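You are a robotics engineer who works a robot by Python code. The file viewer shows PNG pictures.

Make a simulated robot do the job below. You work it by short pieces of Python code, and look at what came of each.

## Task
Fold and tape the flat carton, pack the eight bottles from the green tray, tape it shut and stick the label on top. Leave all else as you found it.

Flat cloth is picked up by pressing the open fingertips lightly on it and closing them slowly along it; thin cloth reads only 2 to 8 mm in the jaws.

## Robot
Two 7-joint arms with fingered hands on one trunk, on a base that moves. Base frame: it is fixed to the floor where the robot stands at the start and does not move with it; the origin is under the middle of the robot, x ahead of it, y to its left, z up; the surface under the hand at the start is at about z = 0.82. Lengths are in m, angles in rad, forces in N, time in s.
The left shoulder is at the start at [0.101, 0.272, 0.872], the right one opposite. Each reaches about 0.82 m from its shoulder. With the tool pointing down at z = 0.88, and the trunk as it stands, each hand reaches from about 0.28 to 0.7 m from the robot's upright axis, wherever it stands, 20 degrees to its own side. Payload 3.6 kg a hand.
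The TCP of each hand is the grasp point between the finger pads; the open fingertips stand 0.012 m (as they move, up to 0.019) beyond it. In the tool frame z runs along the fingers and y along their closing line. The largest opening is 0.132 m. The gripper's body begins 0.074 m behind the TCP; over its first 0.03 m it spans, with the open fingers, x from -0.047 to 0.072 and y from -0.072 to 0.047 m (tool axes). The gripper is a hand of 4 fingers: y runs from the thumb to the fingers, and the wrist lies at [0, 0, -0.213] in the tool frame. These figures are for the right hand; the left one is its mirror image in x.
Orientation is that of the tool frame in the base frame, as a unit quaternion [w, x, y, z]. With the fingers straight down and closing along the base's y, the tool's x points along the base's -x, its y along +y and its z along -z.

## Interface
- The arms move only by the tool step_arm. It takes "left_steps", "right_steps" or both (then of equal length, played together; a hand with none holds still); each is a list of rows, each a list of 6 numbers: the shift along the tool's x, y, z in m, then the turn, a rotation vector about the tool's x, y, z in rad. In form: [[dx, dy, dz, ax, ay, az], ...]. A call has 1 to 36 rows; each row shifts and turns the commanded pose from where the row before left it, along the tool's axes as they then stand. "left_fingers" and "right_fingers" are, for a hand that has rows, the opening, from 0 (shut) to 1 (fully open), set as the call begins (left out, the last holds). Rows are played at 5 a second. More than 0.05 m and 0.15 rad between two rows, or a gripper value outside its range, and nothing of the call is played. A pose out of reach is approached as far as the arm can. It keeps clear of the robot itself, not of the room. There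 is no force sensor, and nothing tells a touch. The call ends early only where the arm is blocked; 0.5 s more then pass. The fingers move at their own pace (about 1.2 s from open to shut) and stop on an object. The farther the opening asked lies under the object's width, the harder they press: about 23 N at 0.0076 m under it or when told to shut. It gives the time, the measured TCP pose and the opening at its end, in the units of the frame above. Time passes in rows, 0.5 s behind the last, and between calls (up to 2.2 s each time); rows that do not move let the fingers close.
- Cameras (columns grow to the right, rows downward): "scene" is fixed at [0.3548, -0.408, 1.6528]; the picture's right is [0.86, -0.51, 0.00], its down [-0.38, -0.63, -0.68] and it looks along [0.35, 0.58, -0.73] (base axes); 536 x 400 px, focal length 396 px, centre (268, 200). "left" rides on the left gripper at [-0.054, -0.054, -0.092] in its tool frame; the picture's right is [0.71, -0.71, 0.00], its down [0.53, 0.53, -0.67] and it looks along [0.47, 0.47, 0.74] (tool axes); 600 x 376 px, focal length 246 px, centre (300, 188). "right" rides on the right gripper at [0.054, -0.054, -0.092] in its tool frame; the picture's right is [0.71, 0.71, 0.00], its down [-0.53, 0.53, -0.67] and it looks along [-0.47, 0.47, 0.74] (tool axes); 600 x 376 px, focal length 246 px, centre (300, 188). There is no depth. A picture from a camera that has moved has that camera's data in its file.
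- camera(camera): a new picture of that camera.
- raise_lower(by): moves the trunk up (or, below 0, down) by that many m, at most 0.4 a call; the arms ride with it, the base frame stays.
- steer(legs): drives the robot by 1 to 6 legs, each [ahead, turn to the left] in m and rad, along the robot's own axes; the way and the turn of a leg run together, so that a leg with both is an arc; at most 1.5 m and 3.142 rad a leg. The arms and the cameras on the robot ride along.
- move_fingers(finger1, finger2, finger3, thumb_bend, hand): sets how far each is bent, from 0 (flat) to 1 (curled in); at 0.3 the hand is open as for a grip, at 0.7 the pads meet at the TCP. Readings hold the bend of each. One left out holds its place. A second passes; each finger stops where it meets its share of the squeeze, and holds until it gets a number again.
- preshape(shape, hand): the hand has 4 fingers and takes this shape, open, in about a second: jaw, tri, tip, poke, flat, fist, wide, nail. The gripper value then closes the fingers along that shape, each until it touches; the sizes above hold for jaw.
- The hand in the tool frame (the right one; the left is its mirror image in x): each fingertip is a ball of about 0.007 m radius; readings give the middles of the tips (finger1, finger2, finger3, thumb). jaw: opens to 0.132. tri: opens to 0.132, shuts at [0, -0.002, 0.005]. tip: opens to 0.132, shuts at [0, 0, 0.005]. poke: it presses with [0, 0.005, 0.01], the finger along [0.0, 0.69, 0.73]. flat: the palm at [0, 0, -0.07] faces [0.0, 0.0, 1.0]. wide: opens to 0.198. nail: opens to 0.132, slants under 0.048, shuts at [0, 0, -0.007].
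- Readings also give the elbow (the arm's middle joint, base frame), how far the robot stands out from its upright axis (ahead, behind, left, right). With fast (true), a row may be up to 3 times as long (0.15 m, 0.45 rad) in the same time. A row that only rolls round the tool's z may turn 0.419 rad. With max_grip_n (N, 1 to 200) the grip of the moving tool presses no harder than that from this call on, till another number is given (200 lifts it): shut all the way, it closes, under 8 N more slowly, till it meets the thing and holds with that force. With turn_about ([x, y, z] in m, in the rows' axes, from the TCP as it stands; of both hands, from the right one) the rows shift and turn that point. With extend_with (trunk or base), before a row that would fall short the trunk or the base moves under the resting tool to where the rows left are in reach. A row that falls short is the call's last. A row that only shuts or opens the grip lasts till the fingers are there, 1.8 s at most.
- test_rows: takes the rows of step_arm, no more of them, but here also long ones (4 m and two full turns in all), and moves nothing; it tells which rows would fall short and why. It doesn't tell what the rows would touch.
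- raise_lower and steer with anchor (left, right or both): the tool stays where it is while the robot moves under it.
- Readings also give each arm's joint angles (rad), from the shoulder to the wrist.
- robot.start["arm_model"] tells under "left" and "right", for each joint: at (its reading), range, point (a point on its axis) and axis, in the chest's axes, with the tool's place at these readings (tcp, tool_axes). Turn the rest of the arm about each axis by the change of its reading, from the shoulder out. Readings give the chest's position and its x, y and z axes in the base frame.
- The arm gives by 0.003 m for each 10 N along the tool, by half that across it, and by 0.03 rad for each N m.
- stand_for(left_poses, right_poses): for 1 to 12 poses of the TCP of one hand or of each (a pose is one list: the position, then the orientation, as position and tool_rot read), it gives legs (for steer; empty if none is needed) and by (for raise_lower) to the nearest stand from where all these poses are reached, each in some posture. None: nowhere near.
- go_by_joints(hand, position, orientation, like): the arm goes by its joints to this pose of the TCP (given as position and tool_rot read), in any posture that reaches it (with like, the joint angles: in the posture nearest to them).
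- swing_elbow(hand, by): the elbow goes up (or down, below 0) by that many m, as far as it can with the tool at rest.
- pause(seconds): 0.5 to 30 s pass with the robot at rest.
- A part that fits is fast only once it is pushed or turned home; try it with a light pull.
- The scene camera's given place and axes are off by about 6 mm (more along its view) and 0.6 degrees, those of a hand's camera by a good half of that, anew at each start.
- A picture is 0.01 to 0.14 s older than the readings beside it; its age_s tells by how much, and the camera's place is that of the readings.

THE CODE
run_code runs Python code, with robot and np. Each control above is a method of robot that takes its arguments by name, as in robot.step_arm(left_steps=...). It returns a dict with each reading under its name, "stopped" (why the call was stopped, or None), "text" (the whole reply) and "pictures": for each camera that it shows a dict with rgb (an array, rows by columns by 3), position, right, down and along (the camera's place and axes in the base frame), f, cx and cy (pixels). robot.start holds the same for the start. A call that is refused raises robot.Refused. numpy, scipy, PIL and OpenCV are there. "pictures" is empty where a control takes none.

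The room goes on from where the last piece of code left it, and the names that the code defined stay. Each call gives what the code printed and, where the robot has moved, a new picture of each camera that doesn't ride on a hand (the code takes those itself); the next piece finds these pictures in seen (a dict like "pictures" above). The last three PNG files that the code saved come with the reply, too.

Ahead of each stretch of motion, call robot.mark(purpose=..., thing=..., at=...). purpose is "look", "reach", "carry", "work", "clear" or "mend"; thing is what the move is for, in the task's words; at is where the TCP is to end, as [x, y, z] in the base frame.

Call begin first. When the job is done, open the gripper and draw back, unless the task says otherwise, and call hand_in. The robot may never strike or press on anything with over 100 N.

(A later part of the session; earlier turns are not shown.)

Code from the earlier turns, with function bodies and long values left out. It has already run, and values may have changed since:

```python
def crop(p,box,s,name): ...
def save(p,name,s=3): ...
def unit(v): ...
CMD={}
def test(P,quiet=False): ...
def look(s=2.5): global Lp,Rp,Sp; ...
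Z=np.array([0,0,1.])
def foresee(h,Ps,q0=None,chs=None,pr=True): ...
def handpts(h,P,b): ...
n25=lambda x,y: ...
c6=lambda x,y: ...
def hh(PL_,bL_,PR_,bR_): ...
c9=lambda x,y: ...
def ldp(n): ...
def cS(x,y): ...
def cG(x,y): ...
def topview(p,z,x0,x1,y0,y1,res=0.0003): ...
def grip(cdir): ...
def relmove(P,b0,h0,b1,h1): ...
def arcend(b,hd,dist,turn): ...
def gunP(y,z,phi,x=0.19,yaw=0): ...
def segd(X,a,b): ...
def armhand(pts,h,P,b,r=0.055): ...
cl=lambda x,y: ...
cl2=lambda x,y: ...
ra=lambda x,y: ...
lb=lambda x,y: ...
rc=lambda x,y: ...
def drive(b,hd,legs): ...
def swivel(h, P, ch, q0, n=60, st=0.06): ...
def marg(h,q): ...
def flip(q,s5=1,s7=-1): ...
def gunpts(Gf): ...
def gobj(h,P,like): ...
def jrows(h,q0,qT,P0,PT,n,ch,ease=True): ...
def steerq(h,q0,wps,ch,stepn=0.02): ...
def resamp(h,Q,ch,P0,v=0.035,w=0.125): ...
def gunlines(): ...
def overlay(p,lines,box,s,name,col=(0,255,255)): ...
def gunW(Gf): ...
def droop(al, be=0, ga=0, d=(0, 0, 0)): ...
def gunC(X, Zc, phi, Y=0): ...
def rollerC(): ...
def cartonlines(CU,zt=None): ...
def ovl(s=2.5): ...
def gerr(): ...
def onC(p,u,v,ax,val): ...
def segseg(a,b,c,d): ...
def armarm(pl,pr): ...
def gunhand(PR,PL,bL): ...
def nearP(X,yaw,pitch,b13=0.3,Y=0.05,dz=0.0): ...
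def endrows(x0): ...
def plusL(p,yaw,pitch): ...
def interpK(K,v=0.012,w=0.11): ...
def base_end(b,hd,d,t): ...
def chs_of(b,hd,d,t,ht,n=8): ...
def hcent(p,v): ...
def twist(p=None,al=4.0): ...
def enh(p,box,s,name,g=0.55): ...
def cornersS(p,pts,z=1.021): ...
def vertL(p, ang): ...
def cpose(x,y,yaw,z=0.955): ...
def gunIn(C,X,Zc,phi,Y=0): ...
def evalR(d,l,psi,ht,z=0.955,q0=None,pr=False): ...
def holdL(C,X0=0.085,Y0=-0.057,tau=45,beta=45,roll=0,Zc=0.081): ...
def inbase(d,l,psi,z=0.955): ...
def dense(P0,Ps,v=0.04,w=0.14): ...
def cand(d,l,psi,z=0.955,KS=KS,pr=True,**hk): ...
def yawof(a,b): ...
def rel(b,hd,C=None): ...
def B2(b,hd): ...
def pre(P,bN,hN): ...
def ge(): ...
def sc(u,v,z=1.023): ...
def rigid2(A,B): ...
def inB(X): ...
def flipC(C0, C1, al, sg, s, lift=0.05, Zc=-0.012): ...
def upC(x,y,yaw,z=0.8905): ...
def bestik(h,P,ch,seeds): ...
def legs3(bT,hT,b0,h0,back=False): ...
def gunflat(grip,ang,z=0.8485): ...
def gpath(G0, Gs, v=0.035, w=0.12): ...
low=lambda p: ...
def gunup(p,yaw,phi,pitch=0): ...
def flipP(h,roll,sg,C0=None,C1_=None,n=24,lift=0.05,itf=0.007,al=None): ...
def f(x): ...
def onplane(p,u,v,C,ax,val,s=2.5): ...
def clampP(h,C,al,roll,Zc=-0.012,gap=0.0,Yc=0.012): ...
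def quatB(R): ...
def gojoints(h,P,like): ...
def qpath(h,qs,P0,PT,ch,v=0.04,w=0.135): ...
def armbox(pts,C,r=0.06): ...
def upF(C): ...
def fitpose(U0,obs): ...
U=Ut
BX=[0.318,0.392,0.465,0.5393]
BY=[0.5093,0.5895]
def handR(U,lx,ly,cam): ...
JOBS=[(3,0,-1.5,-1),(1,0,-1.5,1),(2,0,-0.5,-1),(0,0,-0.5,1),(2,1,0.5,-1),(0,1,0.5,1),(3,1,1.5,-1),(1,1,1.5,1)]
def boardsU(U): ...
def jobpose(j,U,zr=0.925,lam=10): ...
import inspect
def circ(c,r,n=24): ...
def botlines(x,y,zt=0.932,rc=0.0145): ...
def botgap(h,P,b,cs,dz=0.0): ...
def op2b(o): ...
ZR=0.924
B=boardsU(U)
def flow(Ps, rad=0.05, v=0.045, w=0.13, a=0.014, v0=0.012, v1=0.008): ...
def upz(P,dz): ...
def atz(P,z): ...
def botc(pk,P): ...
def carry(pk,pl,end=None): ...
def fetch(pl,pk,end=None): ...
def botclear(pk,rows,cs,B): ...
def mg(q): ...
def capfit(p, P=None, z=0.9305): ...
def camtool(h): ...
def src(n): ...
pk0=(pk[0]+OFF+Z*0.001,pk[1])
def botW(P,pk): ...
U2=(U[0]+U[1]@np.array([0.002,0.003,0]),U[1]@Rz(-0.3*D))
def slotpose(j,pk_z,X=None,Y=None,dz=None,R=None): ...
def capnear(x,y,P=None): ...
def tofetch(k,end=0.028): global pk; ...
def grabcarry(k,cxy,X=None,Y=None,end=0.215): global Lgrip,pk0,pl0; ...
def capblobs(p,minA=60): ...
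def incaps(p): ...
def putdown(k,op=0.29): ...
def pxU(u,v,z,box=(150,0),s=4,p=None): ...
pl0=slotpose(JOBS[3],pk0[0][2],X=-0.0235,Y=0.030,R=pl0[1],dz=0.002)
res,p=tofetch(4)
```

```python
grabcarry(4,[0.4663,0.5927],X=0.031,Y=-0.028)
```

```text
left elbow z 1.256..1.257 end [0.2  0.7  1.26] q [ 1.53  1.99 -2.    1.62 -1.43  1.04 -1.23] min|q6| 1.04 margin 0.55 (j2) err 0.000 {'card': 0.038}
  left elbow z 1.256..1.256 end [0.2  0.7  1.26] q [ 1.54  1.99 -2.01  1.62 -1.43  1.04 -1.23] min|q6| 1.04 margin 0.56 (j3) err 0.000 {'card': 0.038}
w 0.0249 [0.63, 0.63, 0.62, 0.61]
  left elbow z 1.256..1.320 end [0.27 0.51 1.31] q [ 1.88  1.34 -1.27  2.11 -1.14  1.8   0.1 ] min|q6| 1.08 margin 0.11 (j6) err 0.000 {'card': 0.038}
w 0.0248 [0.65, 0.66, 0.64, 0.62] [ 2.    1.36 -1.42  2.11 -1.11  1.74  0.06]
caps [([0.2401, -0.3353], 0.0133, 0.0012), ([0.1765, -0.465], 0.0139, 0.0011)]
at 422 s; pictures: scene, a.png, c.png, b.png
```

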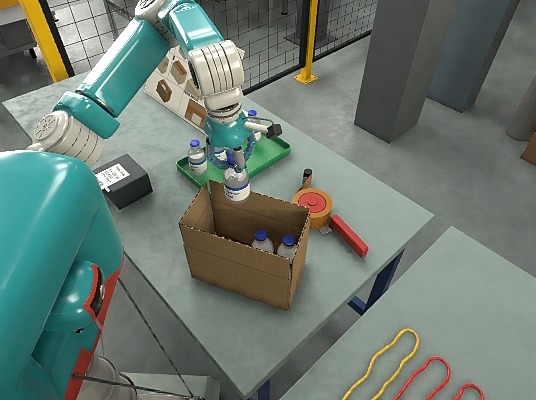

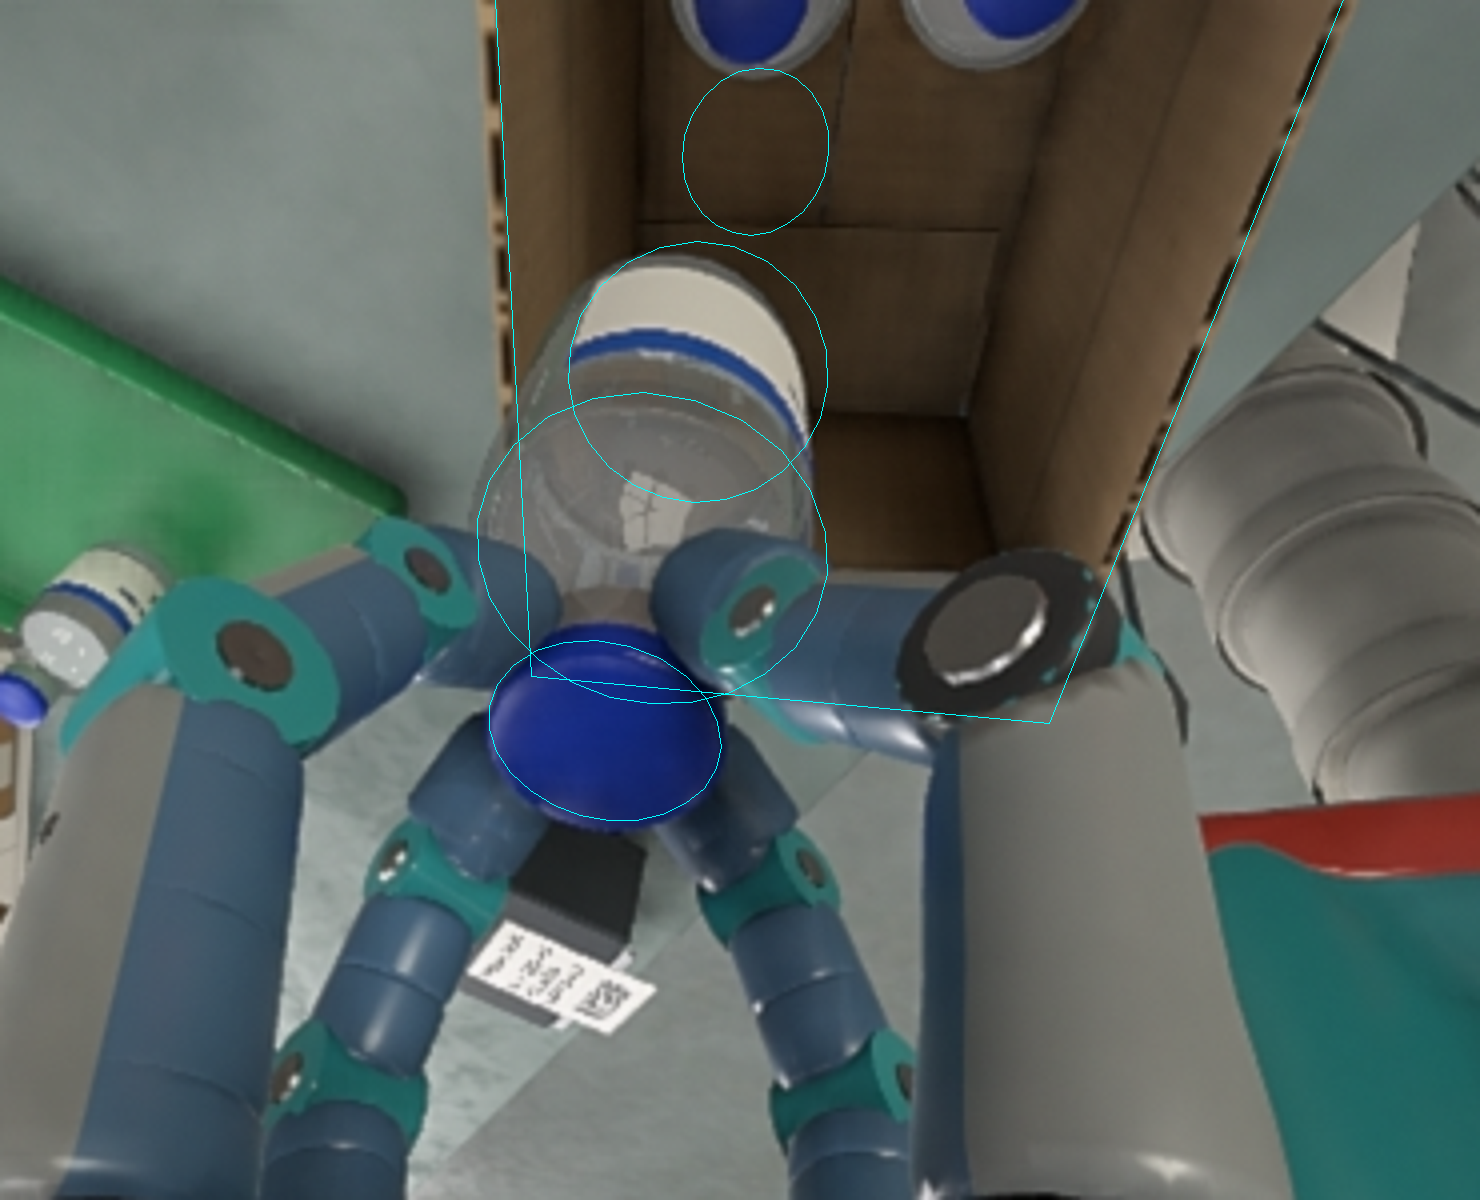

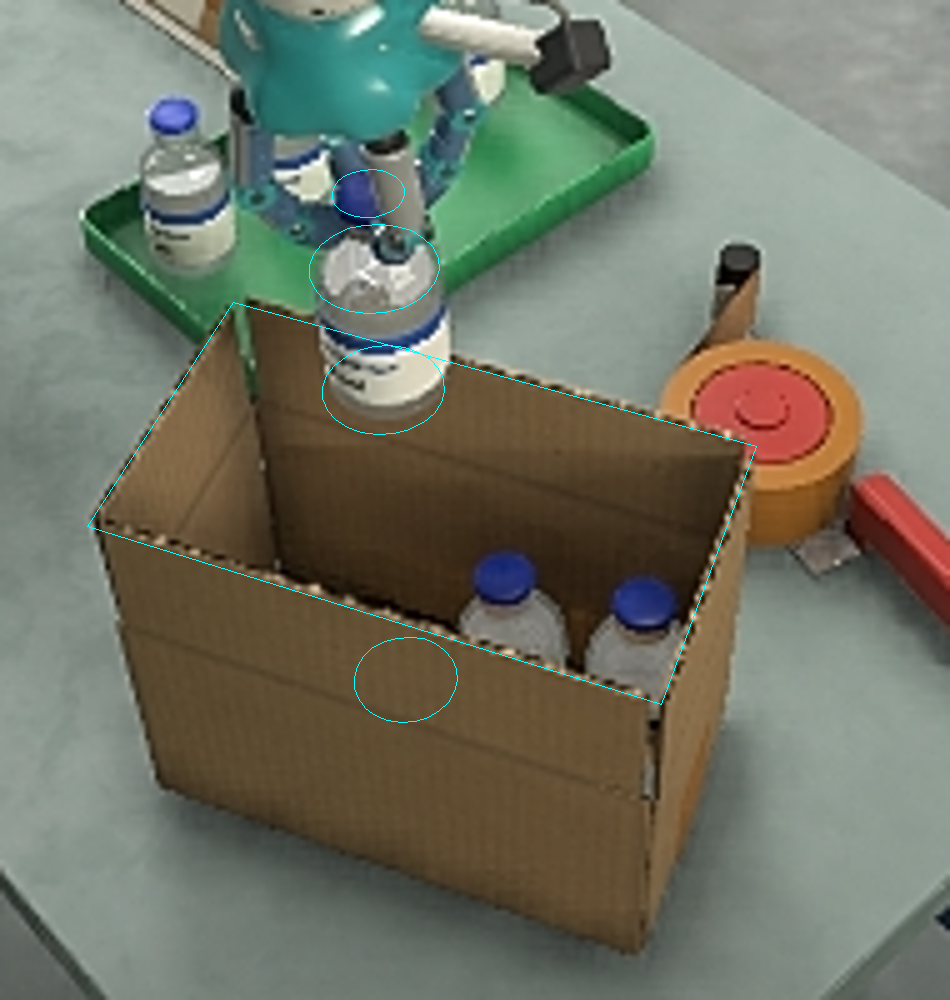

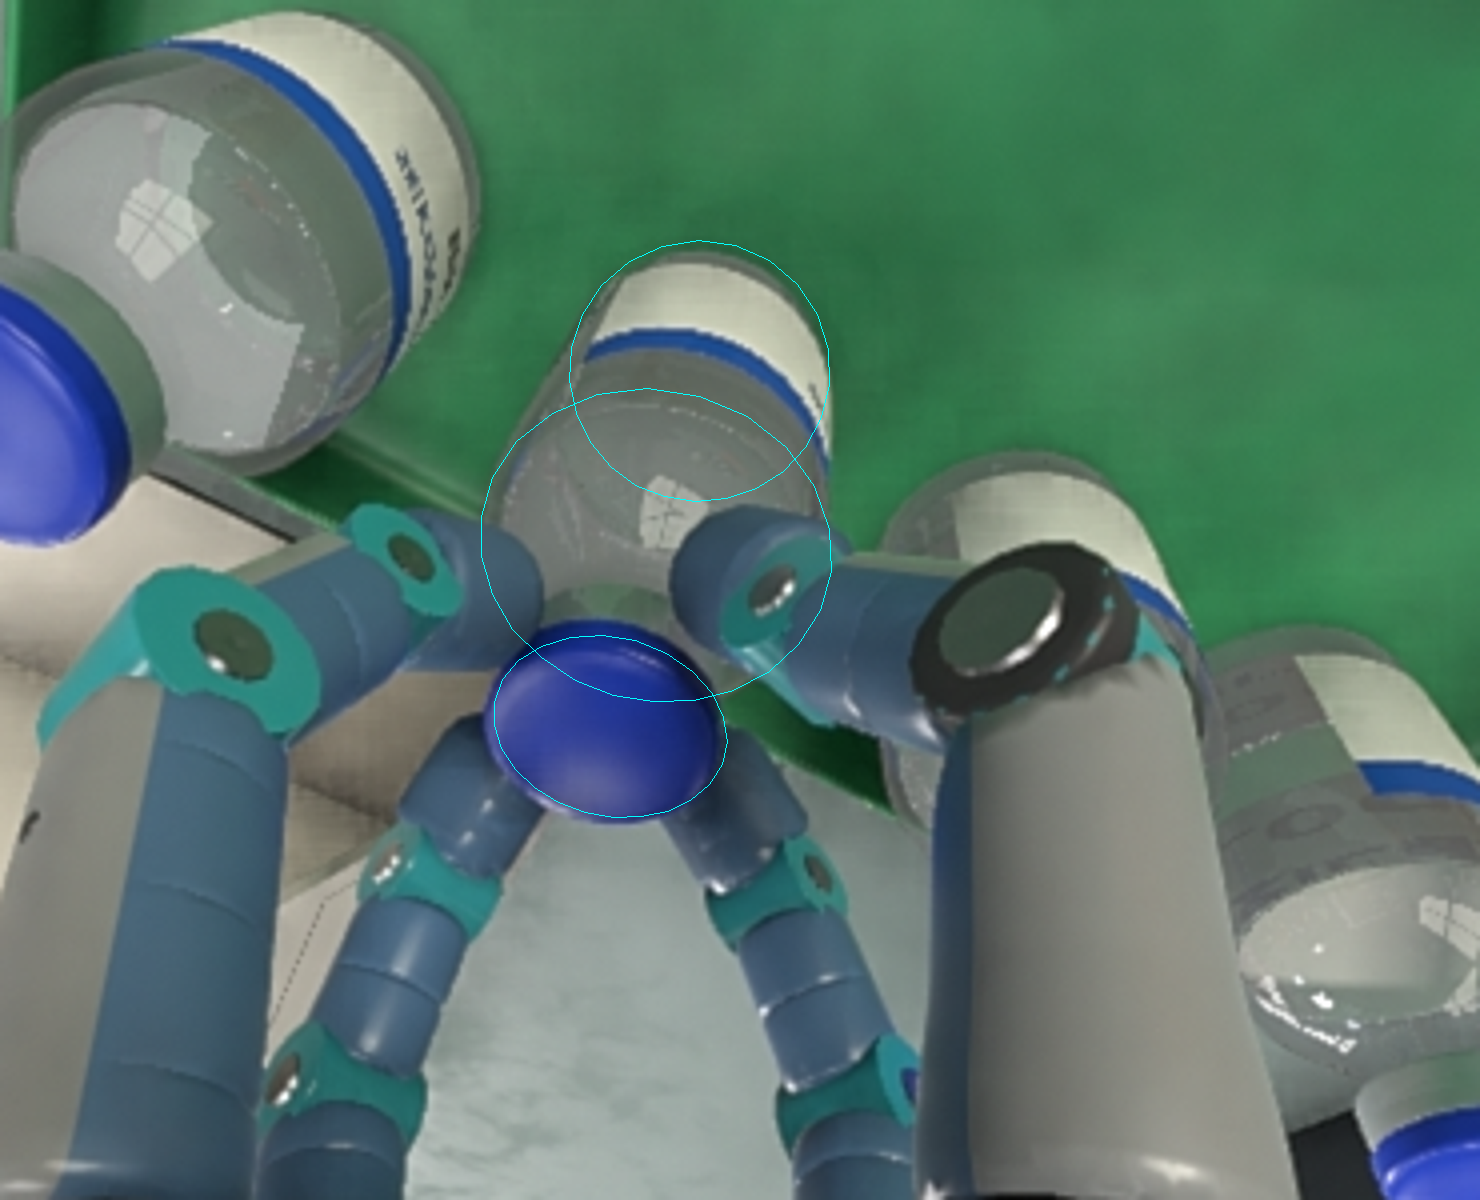

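```python
print(pxU(757,78,0.89),pxU(985,68,0.89),pxU(750,223,0.827),pxU(920,229,0.827))
pl0=slotpose(JOBS[4],pk0[0][2],X=0.0295,Y=-0.0285,R=pl0[1],dz=0.0035)
putdown(4)
OFF=np.array([0.0012,0.0016,0.0])
res,p=tofetch(5)
look(); crop(Sp,(170,100,340,320),5,'c.png'); save(Lp,'a.png',2); save(Sp,'b.png',1)
```

```text
[ 0.0003 -0.0273] [-0.0038  0.0356] [ 0.0535 -0.0274] [0.0527 0.0342]
  left elbow z 1.234..1.324 end [0.3  0.48 1.23] q [ 1.57  1.24 -1.6   2.29 -1.65  1.4   0.27] min|q6| 1.40 margin 0.21 (j4) err 0.000 {}
err [-0.2  0.4 -1.1] [-0.     0.001  0.001] 0.0244
  left elbow z 1.245..1.245 end [0.29 0.48 1.24] q [ 1.62  1.23 -1.67  2.29 -1.64  1.36  0.28] min|q6| 1.36 margin 0.23 (j4) err 0.000 {}
0.04
  left elbow z 1.251..1.304 end [0.12 0.75 1.26] q [ 1.54  2.3  -1.9   1.94 -1.21  1.31 -1.29] min|q6| 1.31 margin 0.20 (j4) err 0.000 {}
cap (np.float64(0.00217909463989482), array([0.3213, 0.5907]), np.float64(0.013483895996521755), np.float64(0.0010951668272535218)) model [0.3192 0.5911 0.925 ]
at 429 s; pictures: scene, c.png, a.png, b.png
```

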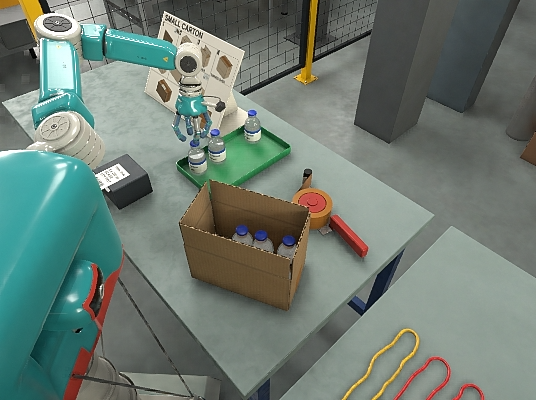

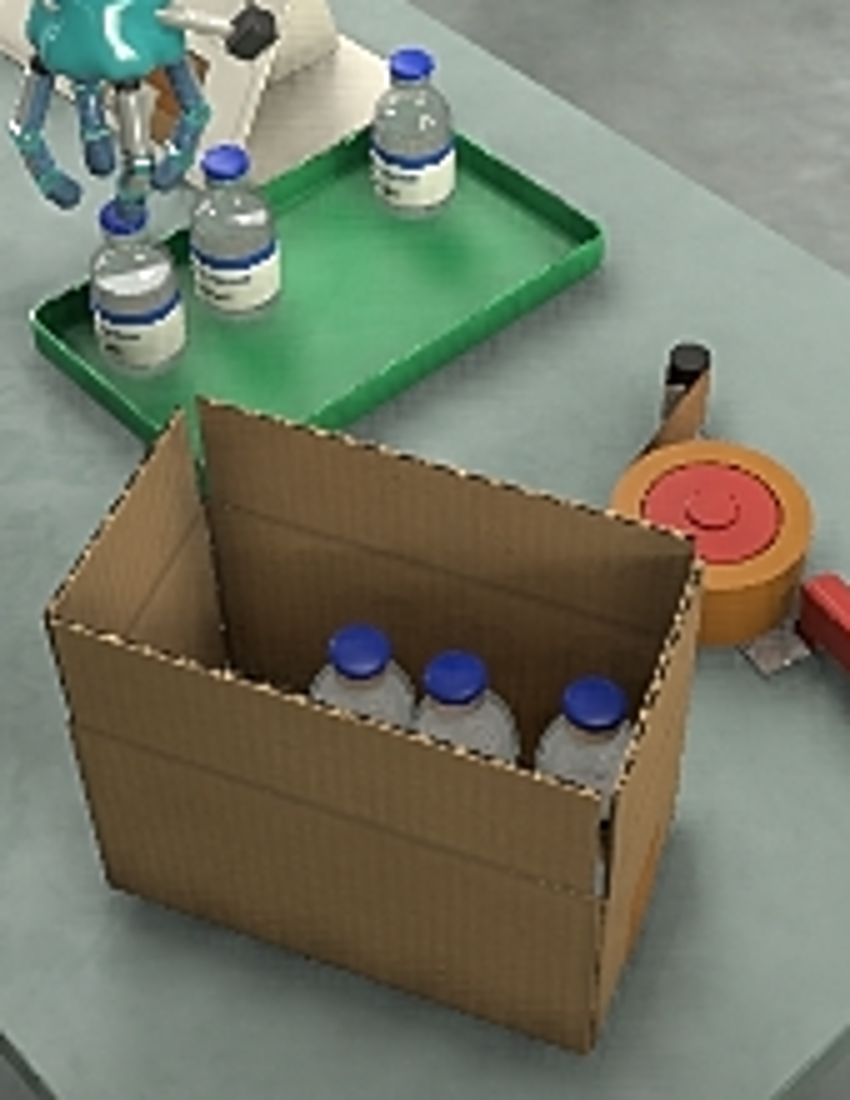

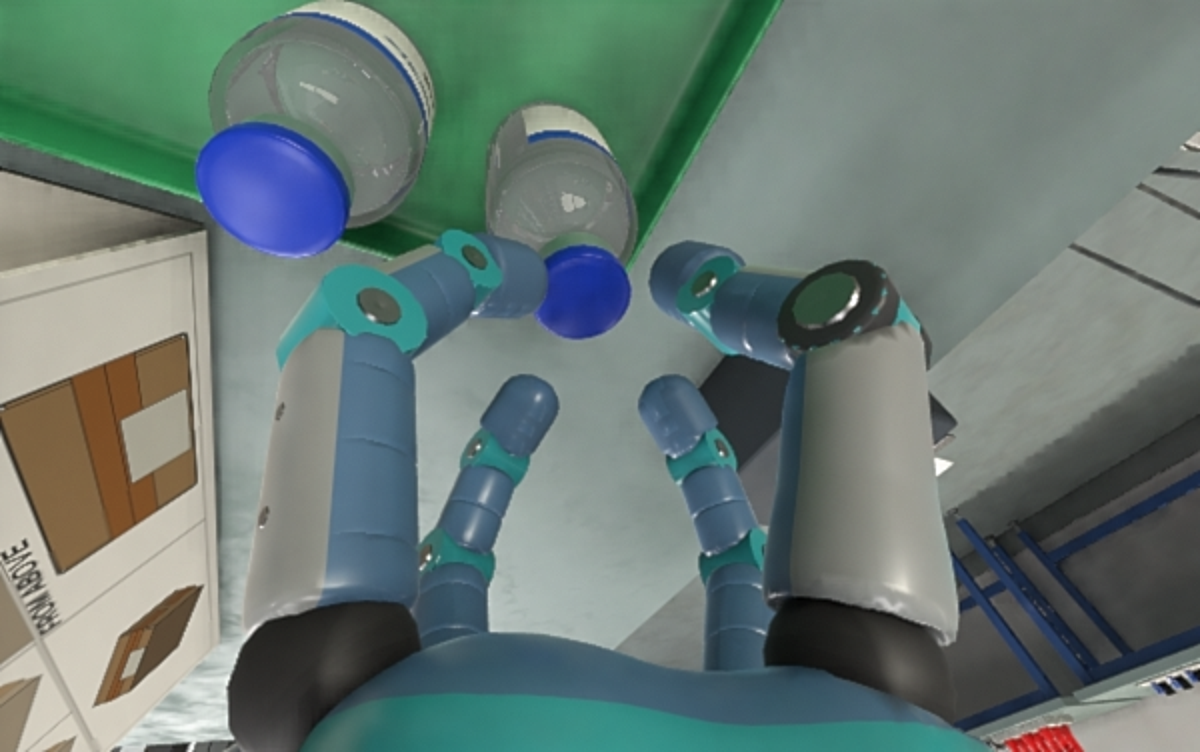

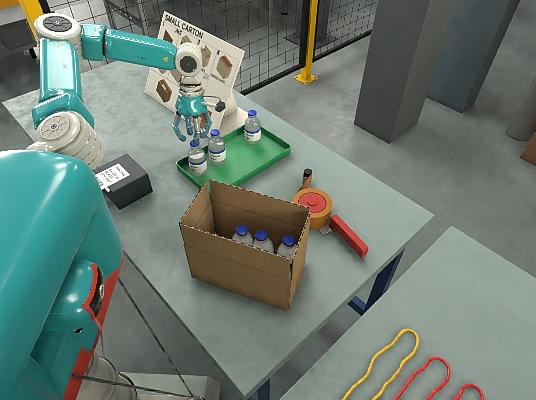

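```python
Lcard=Lp
grabcarry(5,[0.3219,0.5905],X=0.0265,Y=0.030)
```

```text
left elbow z 1.243..1.247 end [0.13 0.75 1.25] q [ 1.66  2.28 -2.08  1.92 -1.27  1.26 -1.29] min|q6| 1.26 margin 0.26 (j2) err 0.000 {}
  left elbow z 1.242..1.242 end [0.12 0.75 1.24] q [ 1.7   2.28 -2.11  1.92 -1.29  1.27 -1.29] min|q6| 1.27 margin 0.28 (j2) err 0.000 {}
w 0.0279 [0.63, 0.64, 0.62, 0.6]
  left elbow z 1.242..1.311 end [0.27 0.51 1.3 ] q [ 1.81  1.36 -1.21  2.08 -0.95  1.58  0.07] min|q6| 1.31 margin 0.14 (j6) err 0.000 {}
w 0.0272 [0.66, 0.68, 0.65, 0.6] [ 1.82  1.36 -1.21  2.08 -0.93  1.58  0.08]
caps [([0.2375, -0.3342], 0.0138, 0.0011), ([0.0234, -0.0275], 0.0135, 0.0003)]
at 435 s; pictures: scene, a.png, c.png, b.png
```

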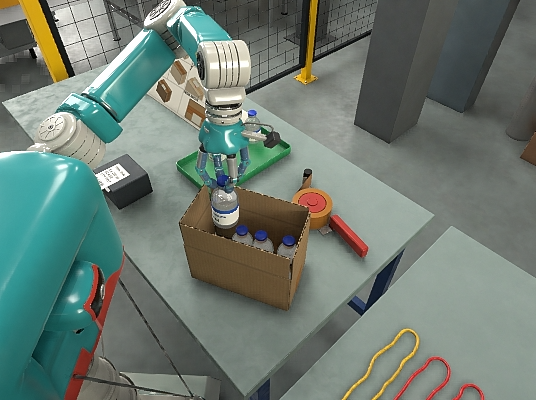

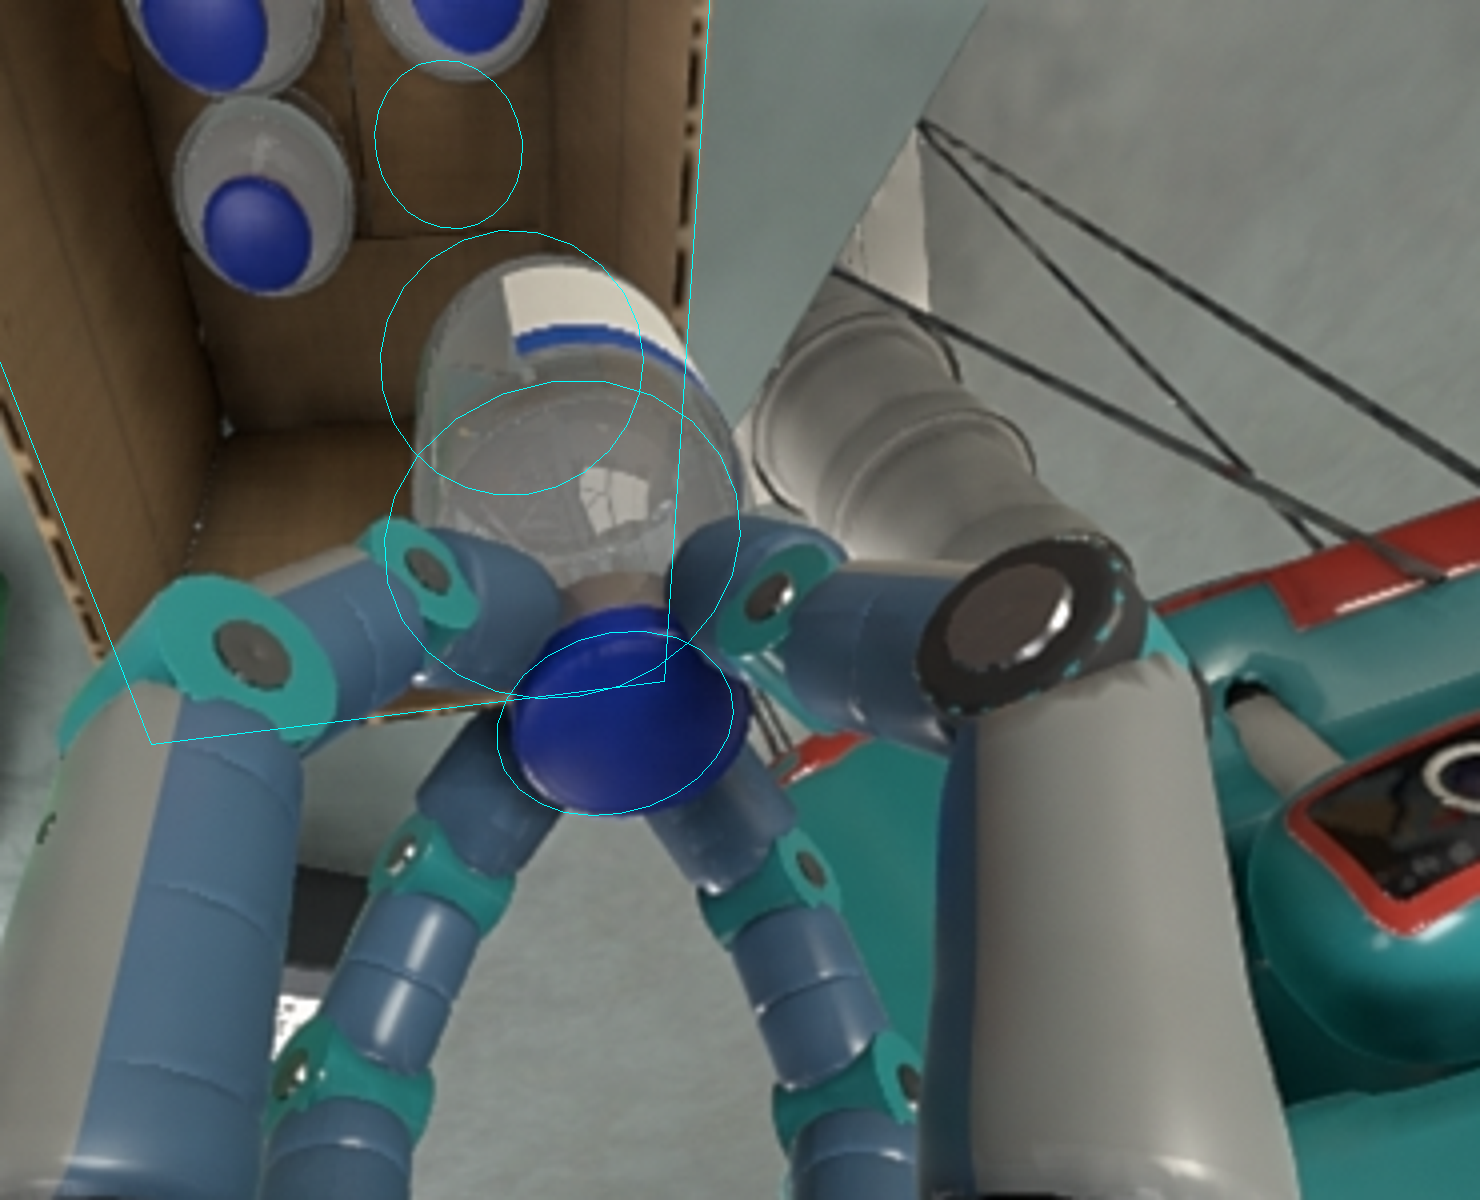

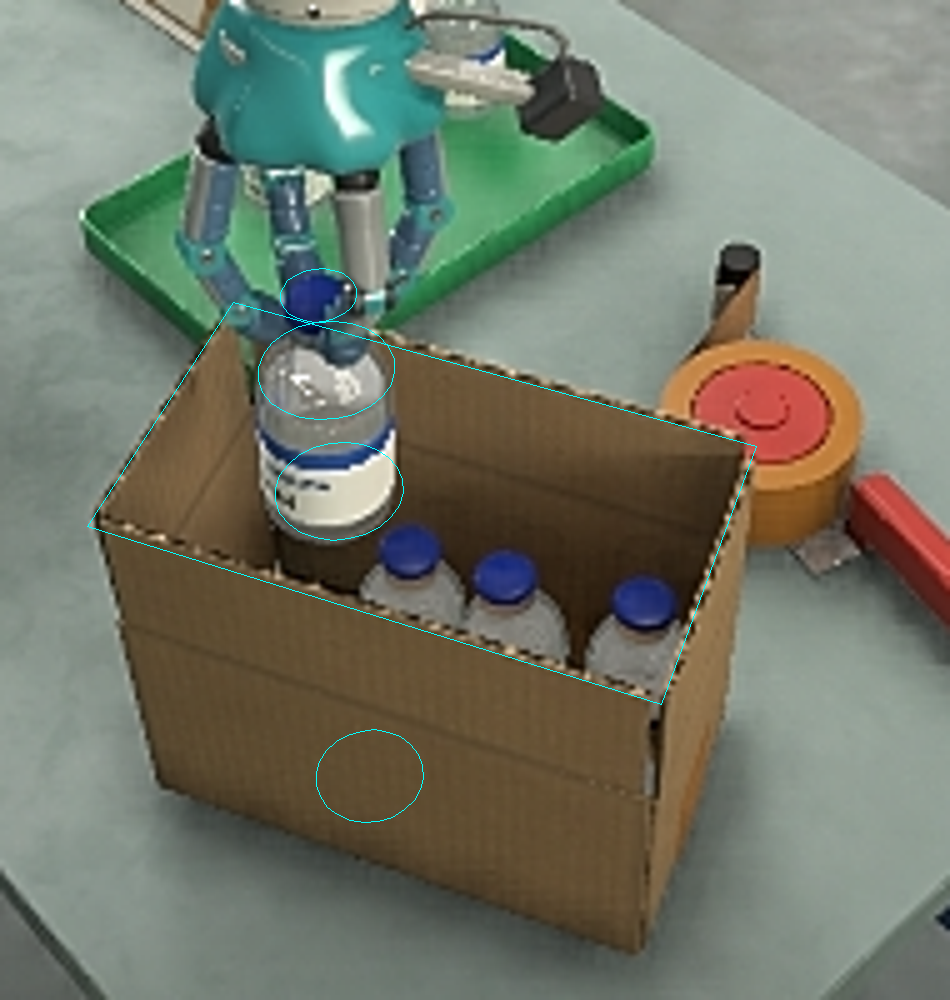

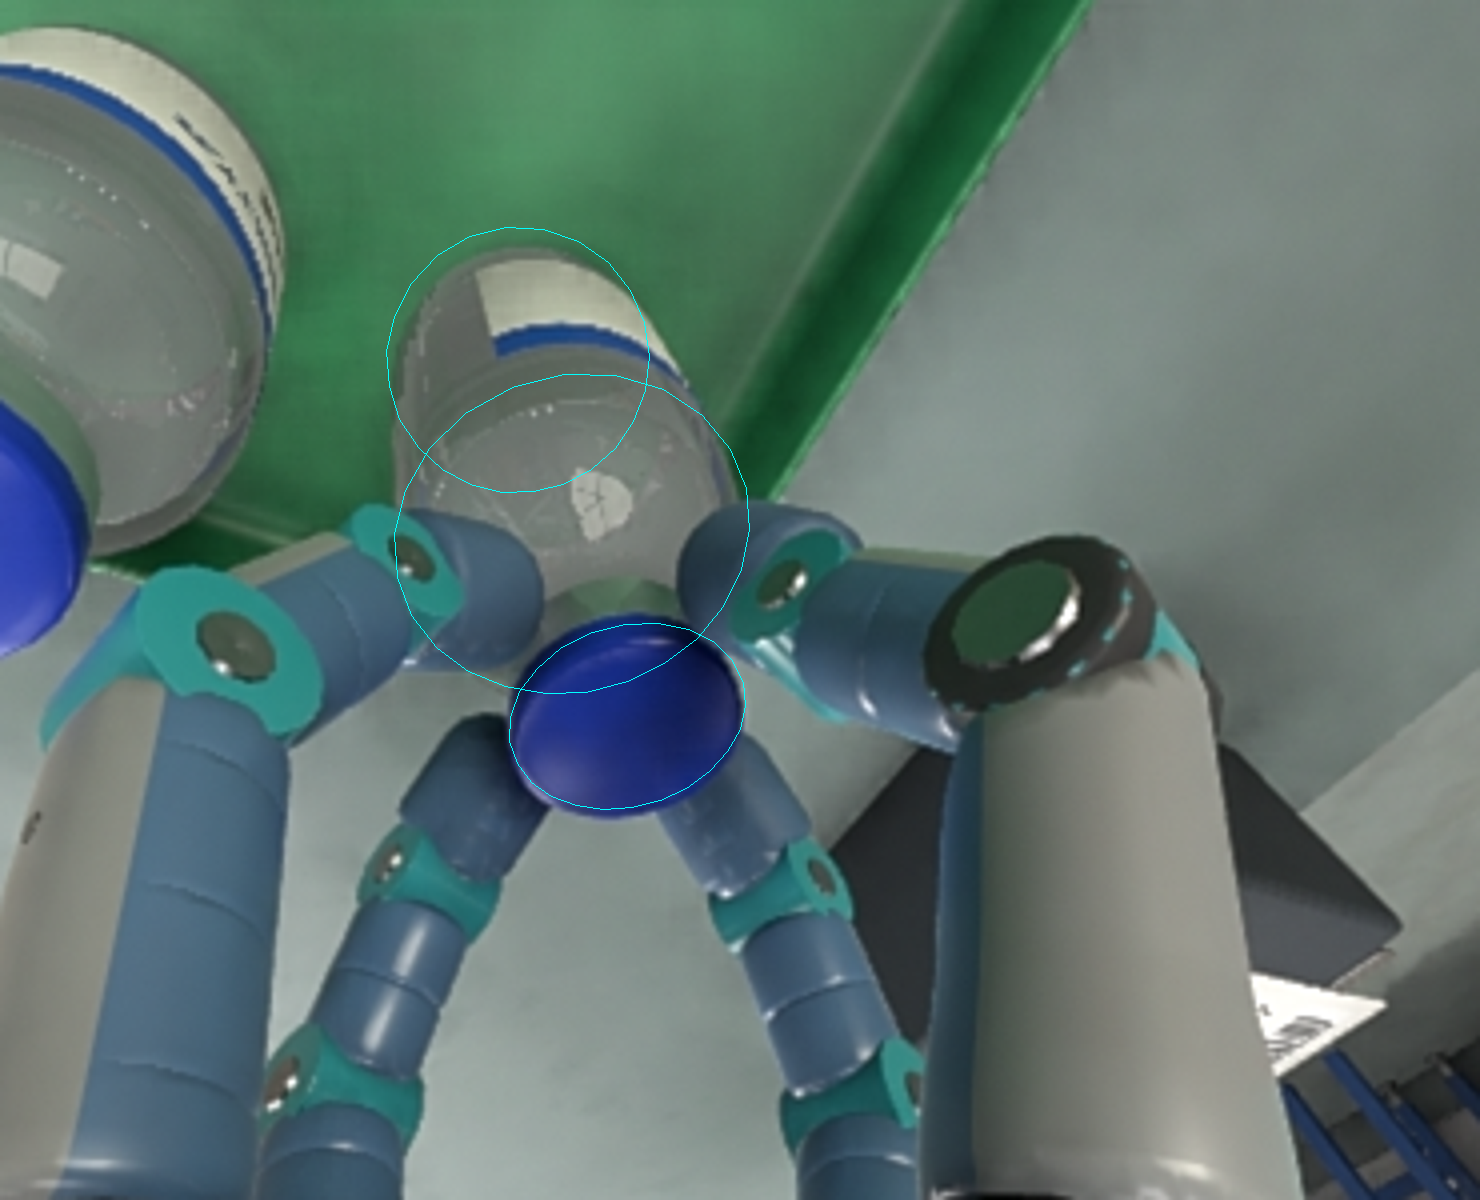

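```python
pl0=slotpose(JOBS[5],pk0[0][2],X=0.025,Y=0.027,R=pl0[1],dz=0.0025)
putdown(5,op=0.32)
OFF=np.array([0.002,0.0035,0.0])
pk,_=jobpose(JOBS[6],U,zr=ZR+0.001)
X_,Rr_,N_=handpts('left',(pk[0]+OFF,pk[1]),0.57); i=(X_[:,1]+Rr_).argmax(); print(X_[i],Rr_[i],N_[i])
res,p=tofetch(6)
look(); crop(Sp,(170,70,340,320),4.5,'c.png'); save(Lp,'a.png',2); save(Sp,'b.png',1)
```

```text
left elbow z 1.207..1.296 end [0.3  0.5  1.21] q [ 1.39  1.27 -1.42  2.26 -1.47  1.2   0.14] min|q6| 1.20 margin 0.25 (j4) err 0.000 {}
err [-0.1 -0.5 -0.4] [0.002 0.    0.001] 0.028
  left elbow z 1.212..1.212 end [0.3  0.5  1.21] q [ 1.42  1.27 -1.45  2.25 -1.47  1.18  0.14] min|q6| 1.18 margin 0.26 (j4) err 0.000 {}
0.0424
[0.5515 0.6267 0.9795] 0.0105 f2.p
  left elbow z 1.217..1.274 end [0.26 0.63 1.22] q [ 1.12  1.69 -1.44  1.12 -1.45  1.37 -1.39] min|q6| 1.20 margin 0.26 (j4) err 0.000 {}
cap (np.float64(0.002641106598240896), array([0.5415, 0.5956]), np.float64(0.01396219845546024), np.float64(0.0018743566548005215)) model [0.5413 0.593  0.925 ]
at 444 s; pictures: scene, c.png, a.png, b.png
```

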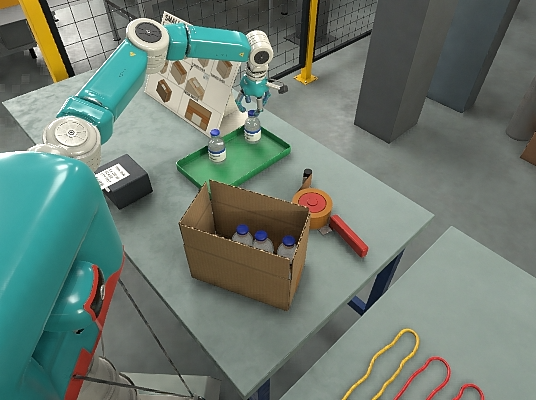

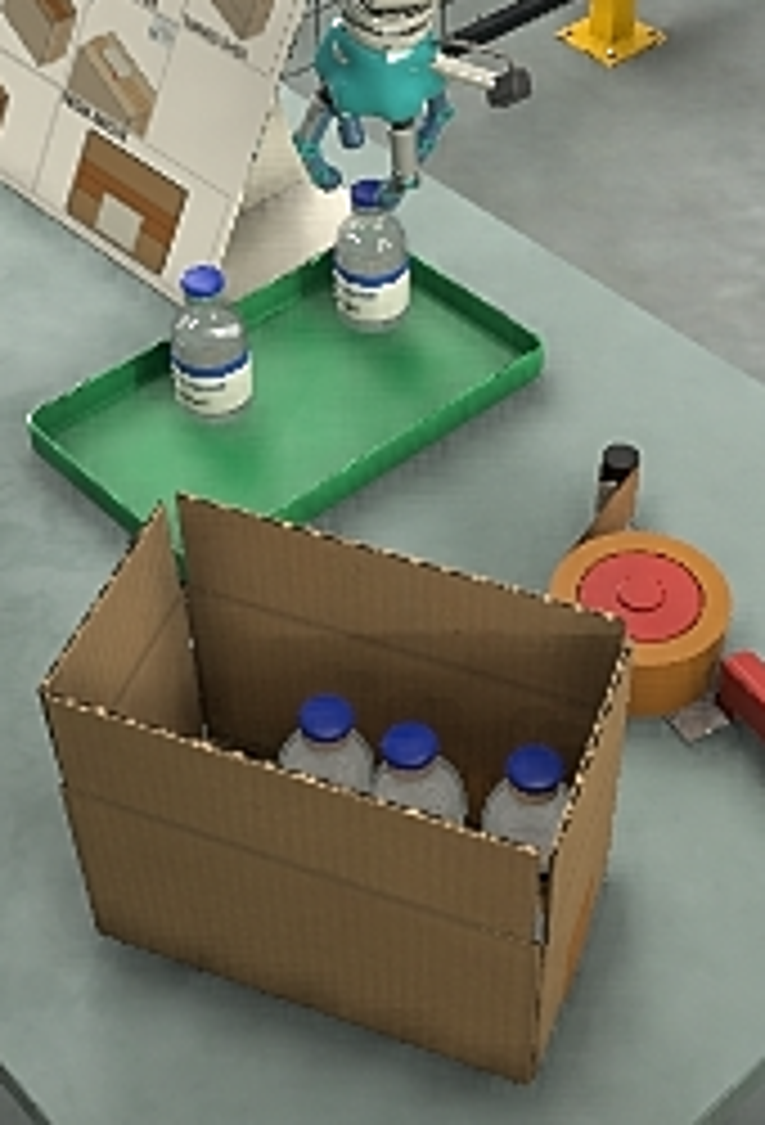

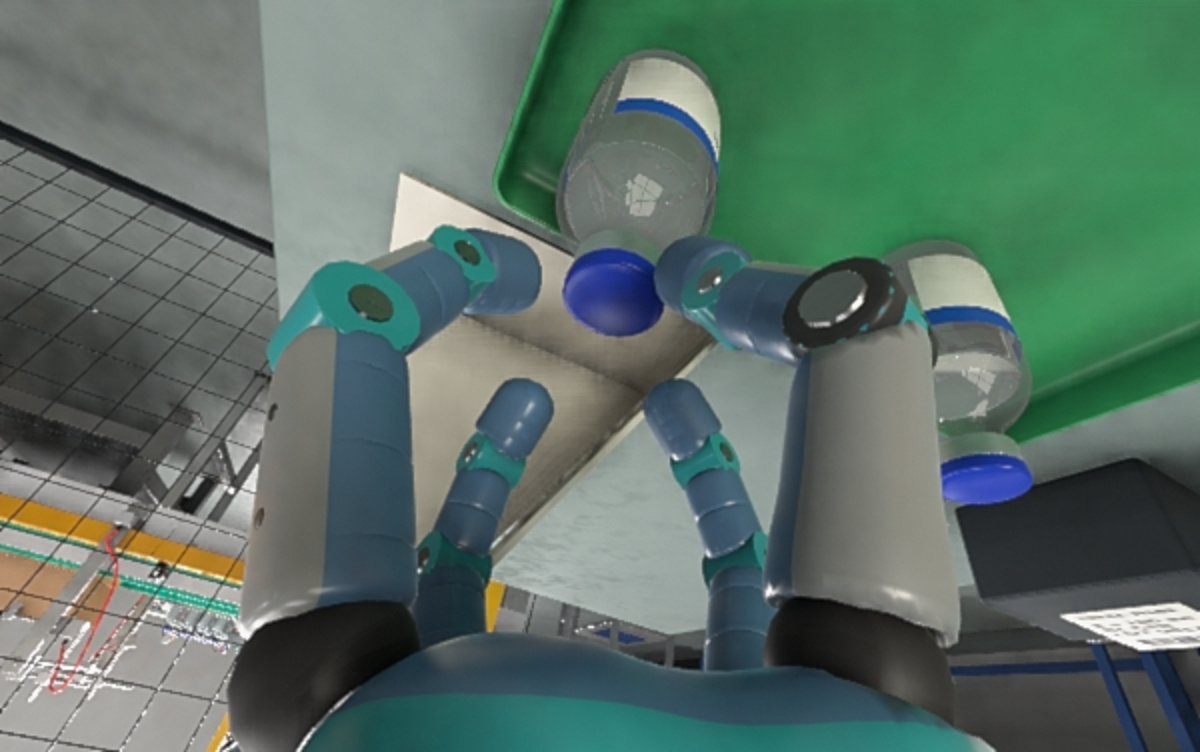

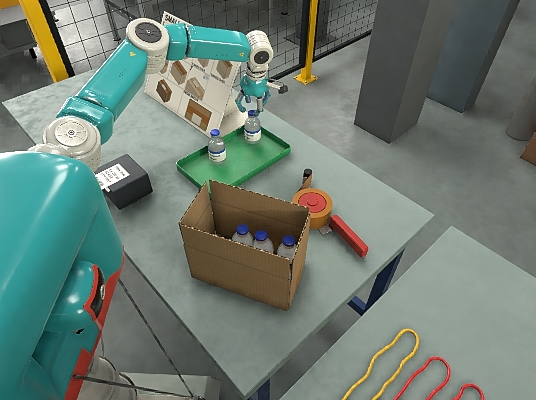

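```python
R=CMD['left'][1]; pk0=(np.array([0.5412,0.5945,ZR+0.001])-0.0047*R[:,2],R)
pl0=slotpose(JOBS[6],pk0[0][2],0.0852,-0.029,R=R)
r1=flow([pk0,upz(pk0,0.20),upz(pl0,0.255),upz(pl0,0.215)],rad=[(0.075,0.09),(0.06,0.04)],v=0.042,a=0.010,v0=0.006)
rows=[pk0]+r1+flow([r1[-1],pl0],v=0.04)
print(test({'left':rows})); o,cl=foresee('left',rows)
for x in o[::2]: print(np.round(x[0],2),np.round(x[1][3],2),round(x[2],4))
```

```text
27 rows; every row is in reach
left fingertips at the last pose, as now bent (base frame): [[0.6, 0.162, 0.928], [0.575, 0.19, 0.934], [0.545, 0.167, 0.928], [0.57, 0.137, 0.921]]
True
  left elbow z 1.217..1.321 end [0.3  0.5  1.22] q [ 1.48  1.28 -1.51  2.36 -1.52  1.53  0.28] min|q6| 1.28 margin 0.00 (j6) err 0.012 {}
[ 1.18  1.67 -1.59  1.11 -1.4   1.28 -1.39] [0.26 0.63 1.22] 0.0
[ 1.22  1.7  -1.56  1.12 -1.42  1.35 -1.41] [0.26 0.63 1.23] 0.0
[ 1.34  1.73 -1.49  1.09 -1.48  1.54 -1.45] [0.25 0.63 1.24] 0.0
[ 1.5   1.75 -1.4   1.08 -1.58  1.77 -1.46] [0.25 0.63 1.26] 0.0
[ 1.58  1.82 -1.33  1.39 -1.54  1.91 -1.22] [0.23 0.65 1.27] 0.0
[ 1.61  1.85 -1.27  1.67 -1.43  1.99 -0.93] [0.22 0.66 1.27] 0.0
[ 1.68  1.8  -1.22  1.88 -1.29  2.01 -0.63] [0.23 0.64 1.28] 0.0087
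[ 1.82  1.68 -1.24  2.01 -1.13  2.01 -0.31] [0.24 0.61 1.29] 0.0116
[ 1.95  1.5  -1.29  2.07 -0.97  2.01 -0.03] [0.26 0.56 1.32] 0.0019
[ 1.95  1.39 -1.29  2.14 -0.94  1.93  0.12] [0.26 0.53 1.32] 0.0
[ 1.88  1.39 -1.31  2.2  -1.    1.86  0.15] [0.27 0.53 1.31] 0.0
[ 1.74  1.38 -1.37  2.31 -1.17  1.72  0.19] [0.28 0.52 1.28] 0.0
[ 1.57  1.32 -1.46  2.36 -1.39  1.59  0.25] [0.29 0.51 1.24] 0.0
[ 1.48  1.28 -1.51  2.36 -1.52  1.53  0.28] [0.3  0.5  1.22] 0.0
at 444 s; pictures: scene
```

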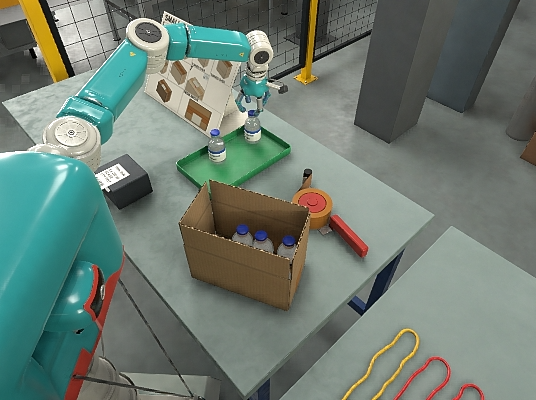

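```python
def carry2(pk0,pl0,end=0.215):
    d=unit((pk0[0]-pl0[0])*[1,1,0])
    return flow([pk0,upz(pk0,0.10),(pl0[0]+d*0.10+Z*0.236,pl0[1]),upz(pl0,0.236),upz(pl0,end)],rad=[(0.05,0.06),(0.06,0.04),(0.03,0.02)],v=0.042,a=0.010,v0=0.006)
r1=carry2(pk0,pl0); print(botclear(pk0,r1,[np.array([BX[1],BY[1]])],B)); o,cl=foresee('left',[pk0]+r1)
assert min(botclear(pk0,r1,[np.array([BX[1],BY[1]])],B))>0.009
s_=inspect.getsource(grabcarry).replace("r1=flow([pk0,upz(pk0,0.20),upz(pl0,0.255),upz(pl0,end)],rad=[(0.075,0.09),(0.06,0.04)],v=0.042,a=0.010,v0=0.006)","r1=carry2(pk0,pl0,end)")
exec(s_)
grabcarry(6,[0.5412,0.5945],X=0.0845,Y=-0.028)
```

```text
(np.float64(0.05), np.float64(0.021))
  left elbow z 1.217..1.309 end [0.27 0.52 1.31] q [ 1.85  1.38 -1.21  2.16 -0.97  1.93  0.16] min|q6| 1.28 margin 0.00 (j6) err 0.009 {}
  left elbow z 1.216..1.223 end [0.26 0.63 1.22] q [ 1.17  1.67 -1.58  1.11 -1.4   1.28 -1.39] min|q6| 1.28 margin 0.69 (j6) err 0.000 {}
  left elbow z 1.217..1.217 end [0.26 0.63 1.22] q [ 1.17  1.67 -1.58  1.11 -1.4   1.28 -1.39] min|q6| 1.28 margin 0.73 (j6) err 0.000 {}
w 0.0245 [0.64, 0.64, 0.64, 0.62]
  left elbow z 1.220..1.310 end [0.27 0.52 1.31] q [ 1.86  1.37 -1.21  2.16 -0.97  1.93  0.16] min|q6| 1.30 margin 0.00 (j6) err 0.009 {}
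w 0.0245 [0.64, 0.66, 0.65, 0.62] [ 1.92  1.39 -1.29  2.16 -0.96  1.9   0.14]
caps [([0.2407, -0.3372], 0.0135, 0.001)]
at 450 s; pictures: scene, a.png, c.png, b.png
```

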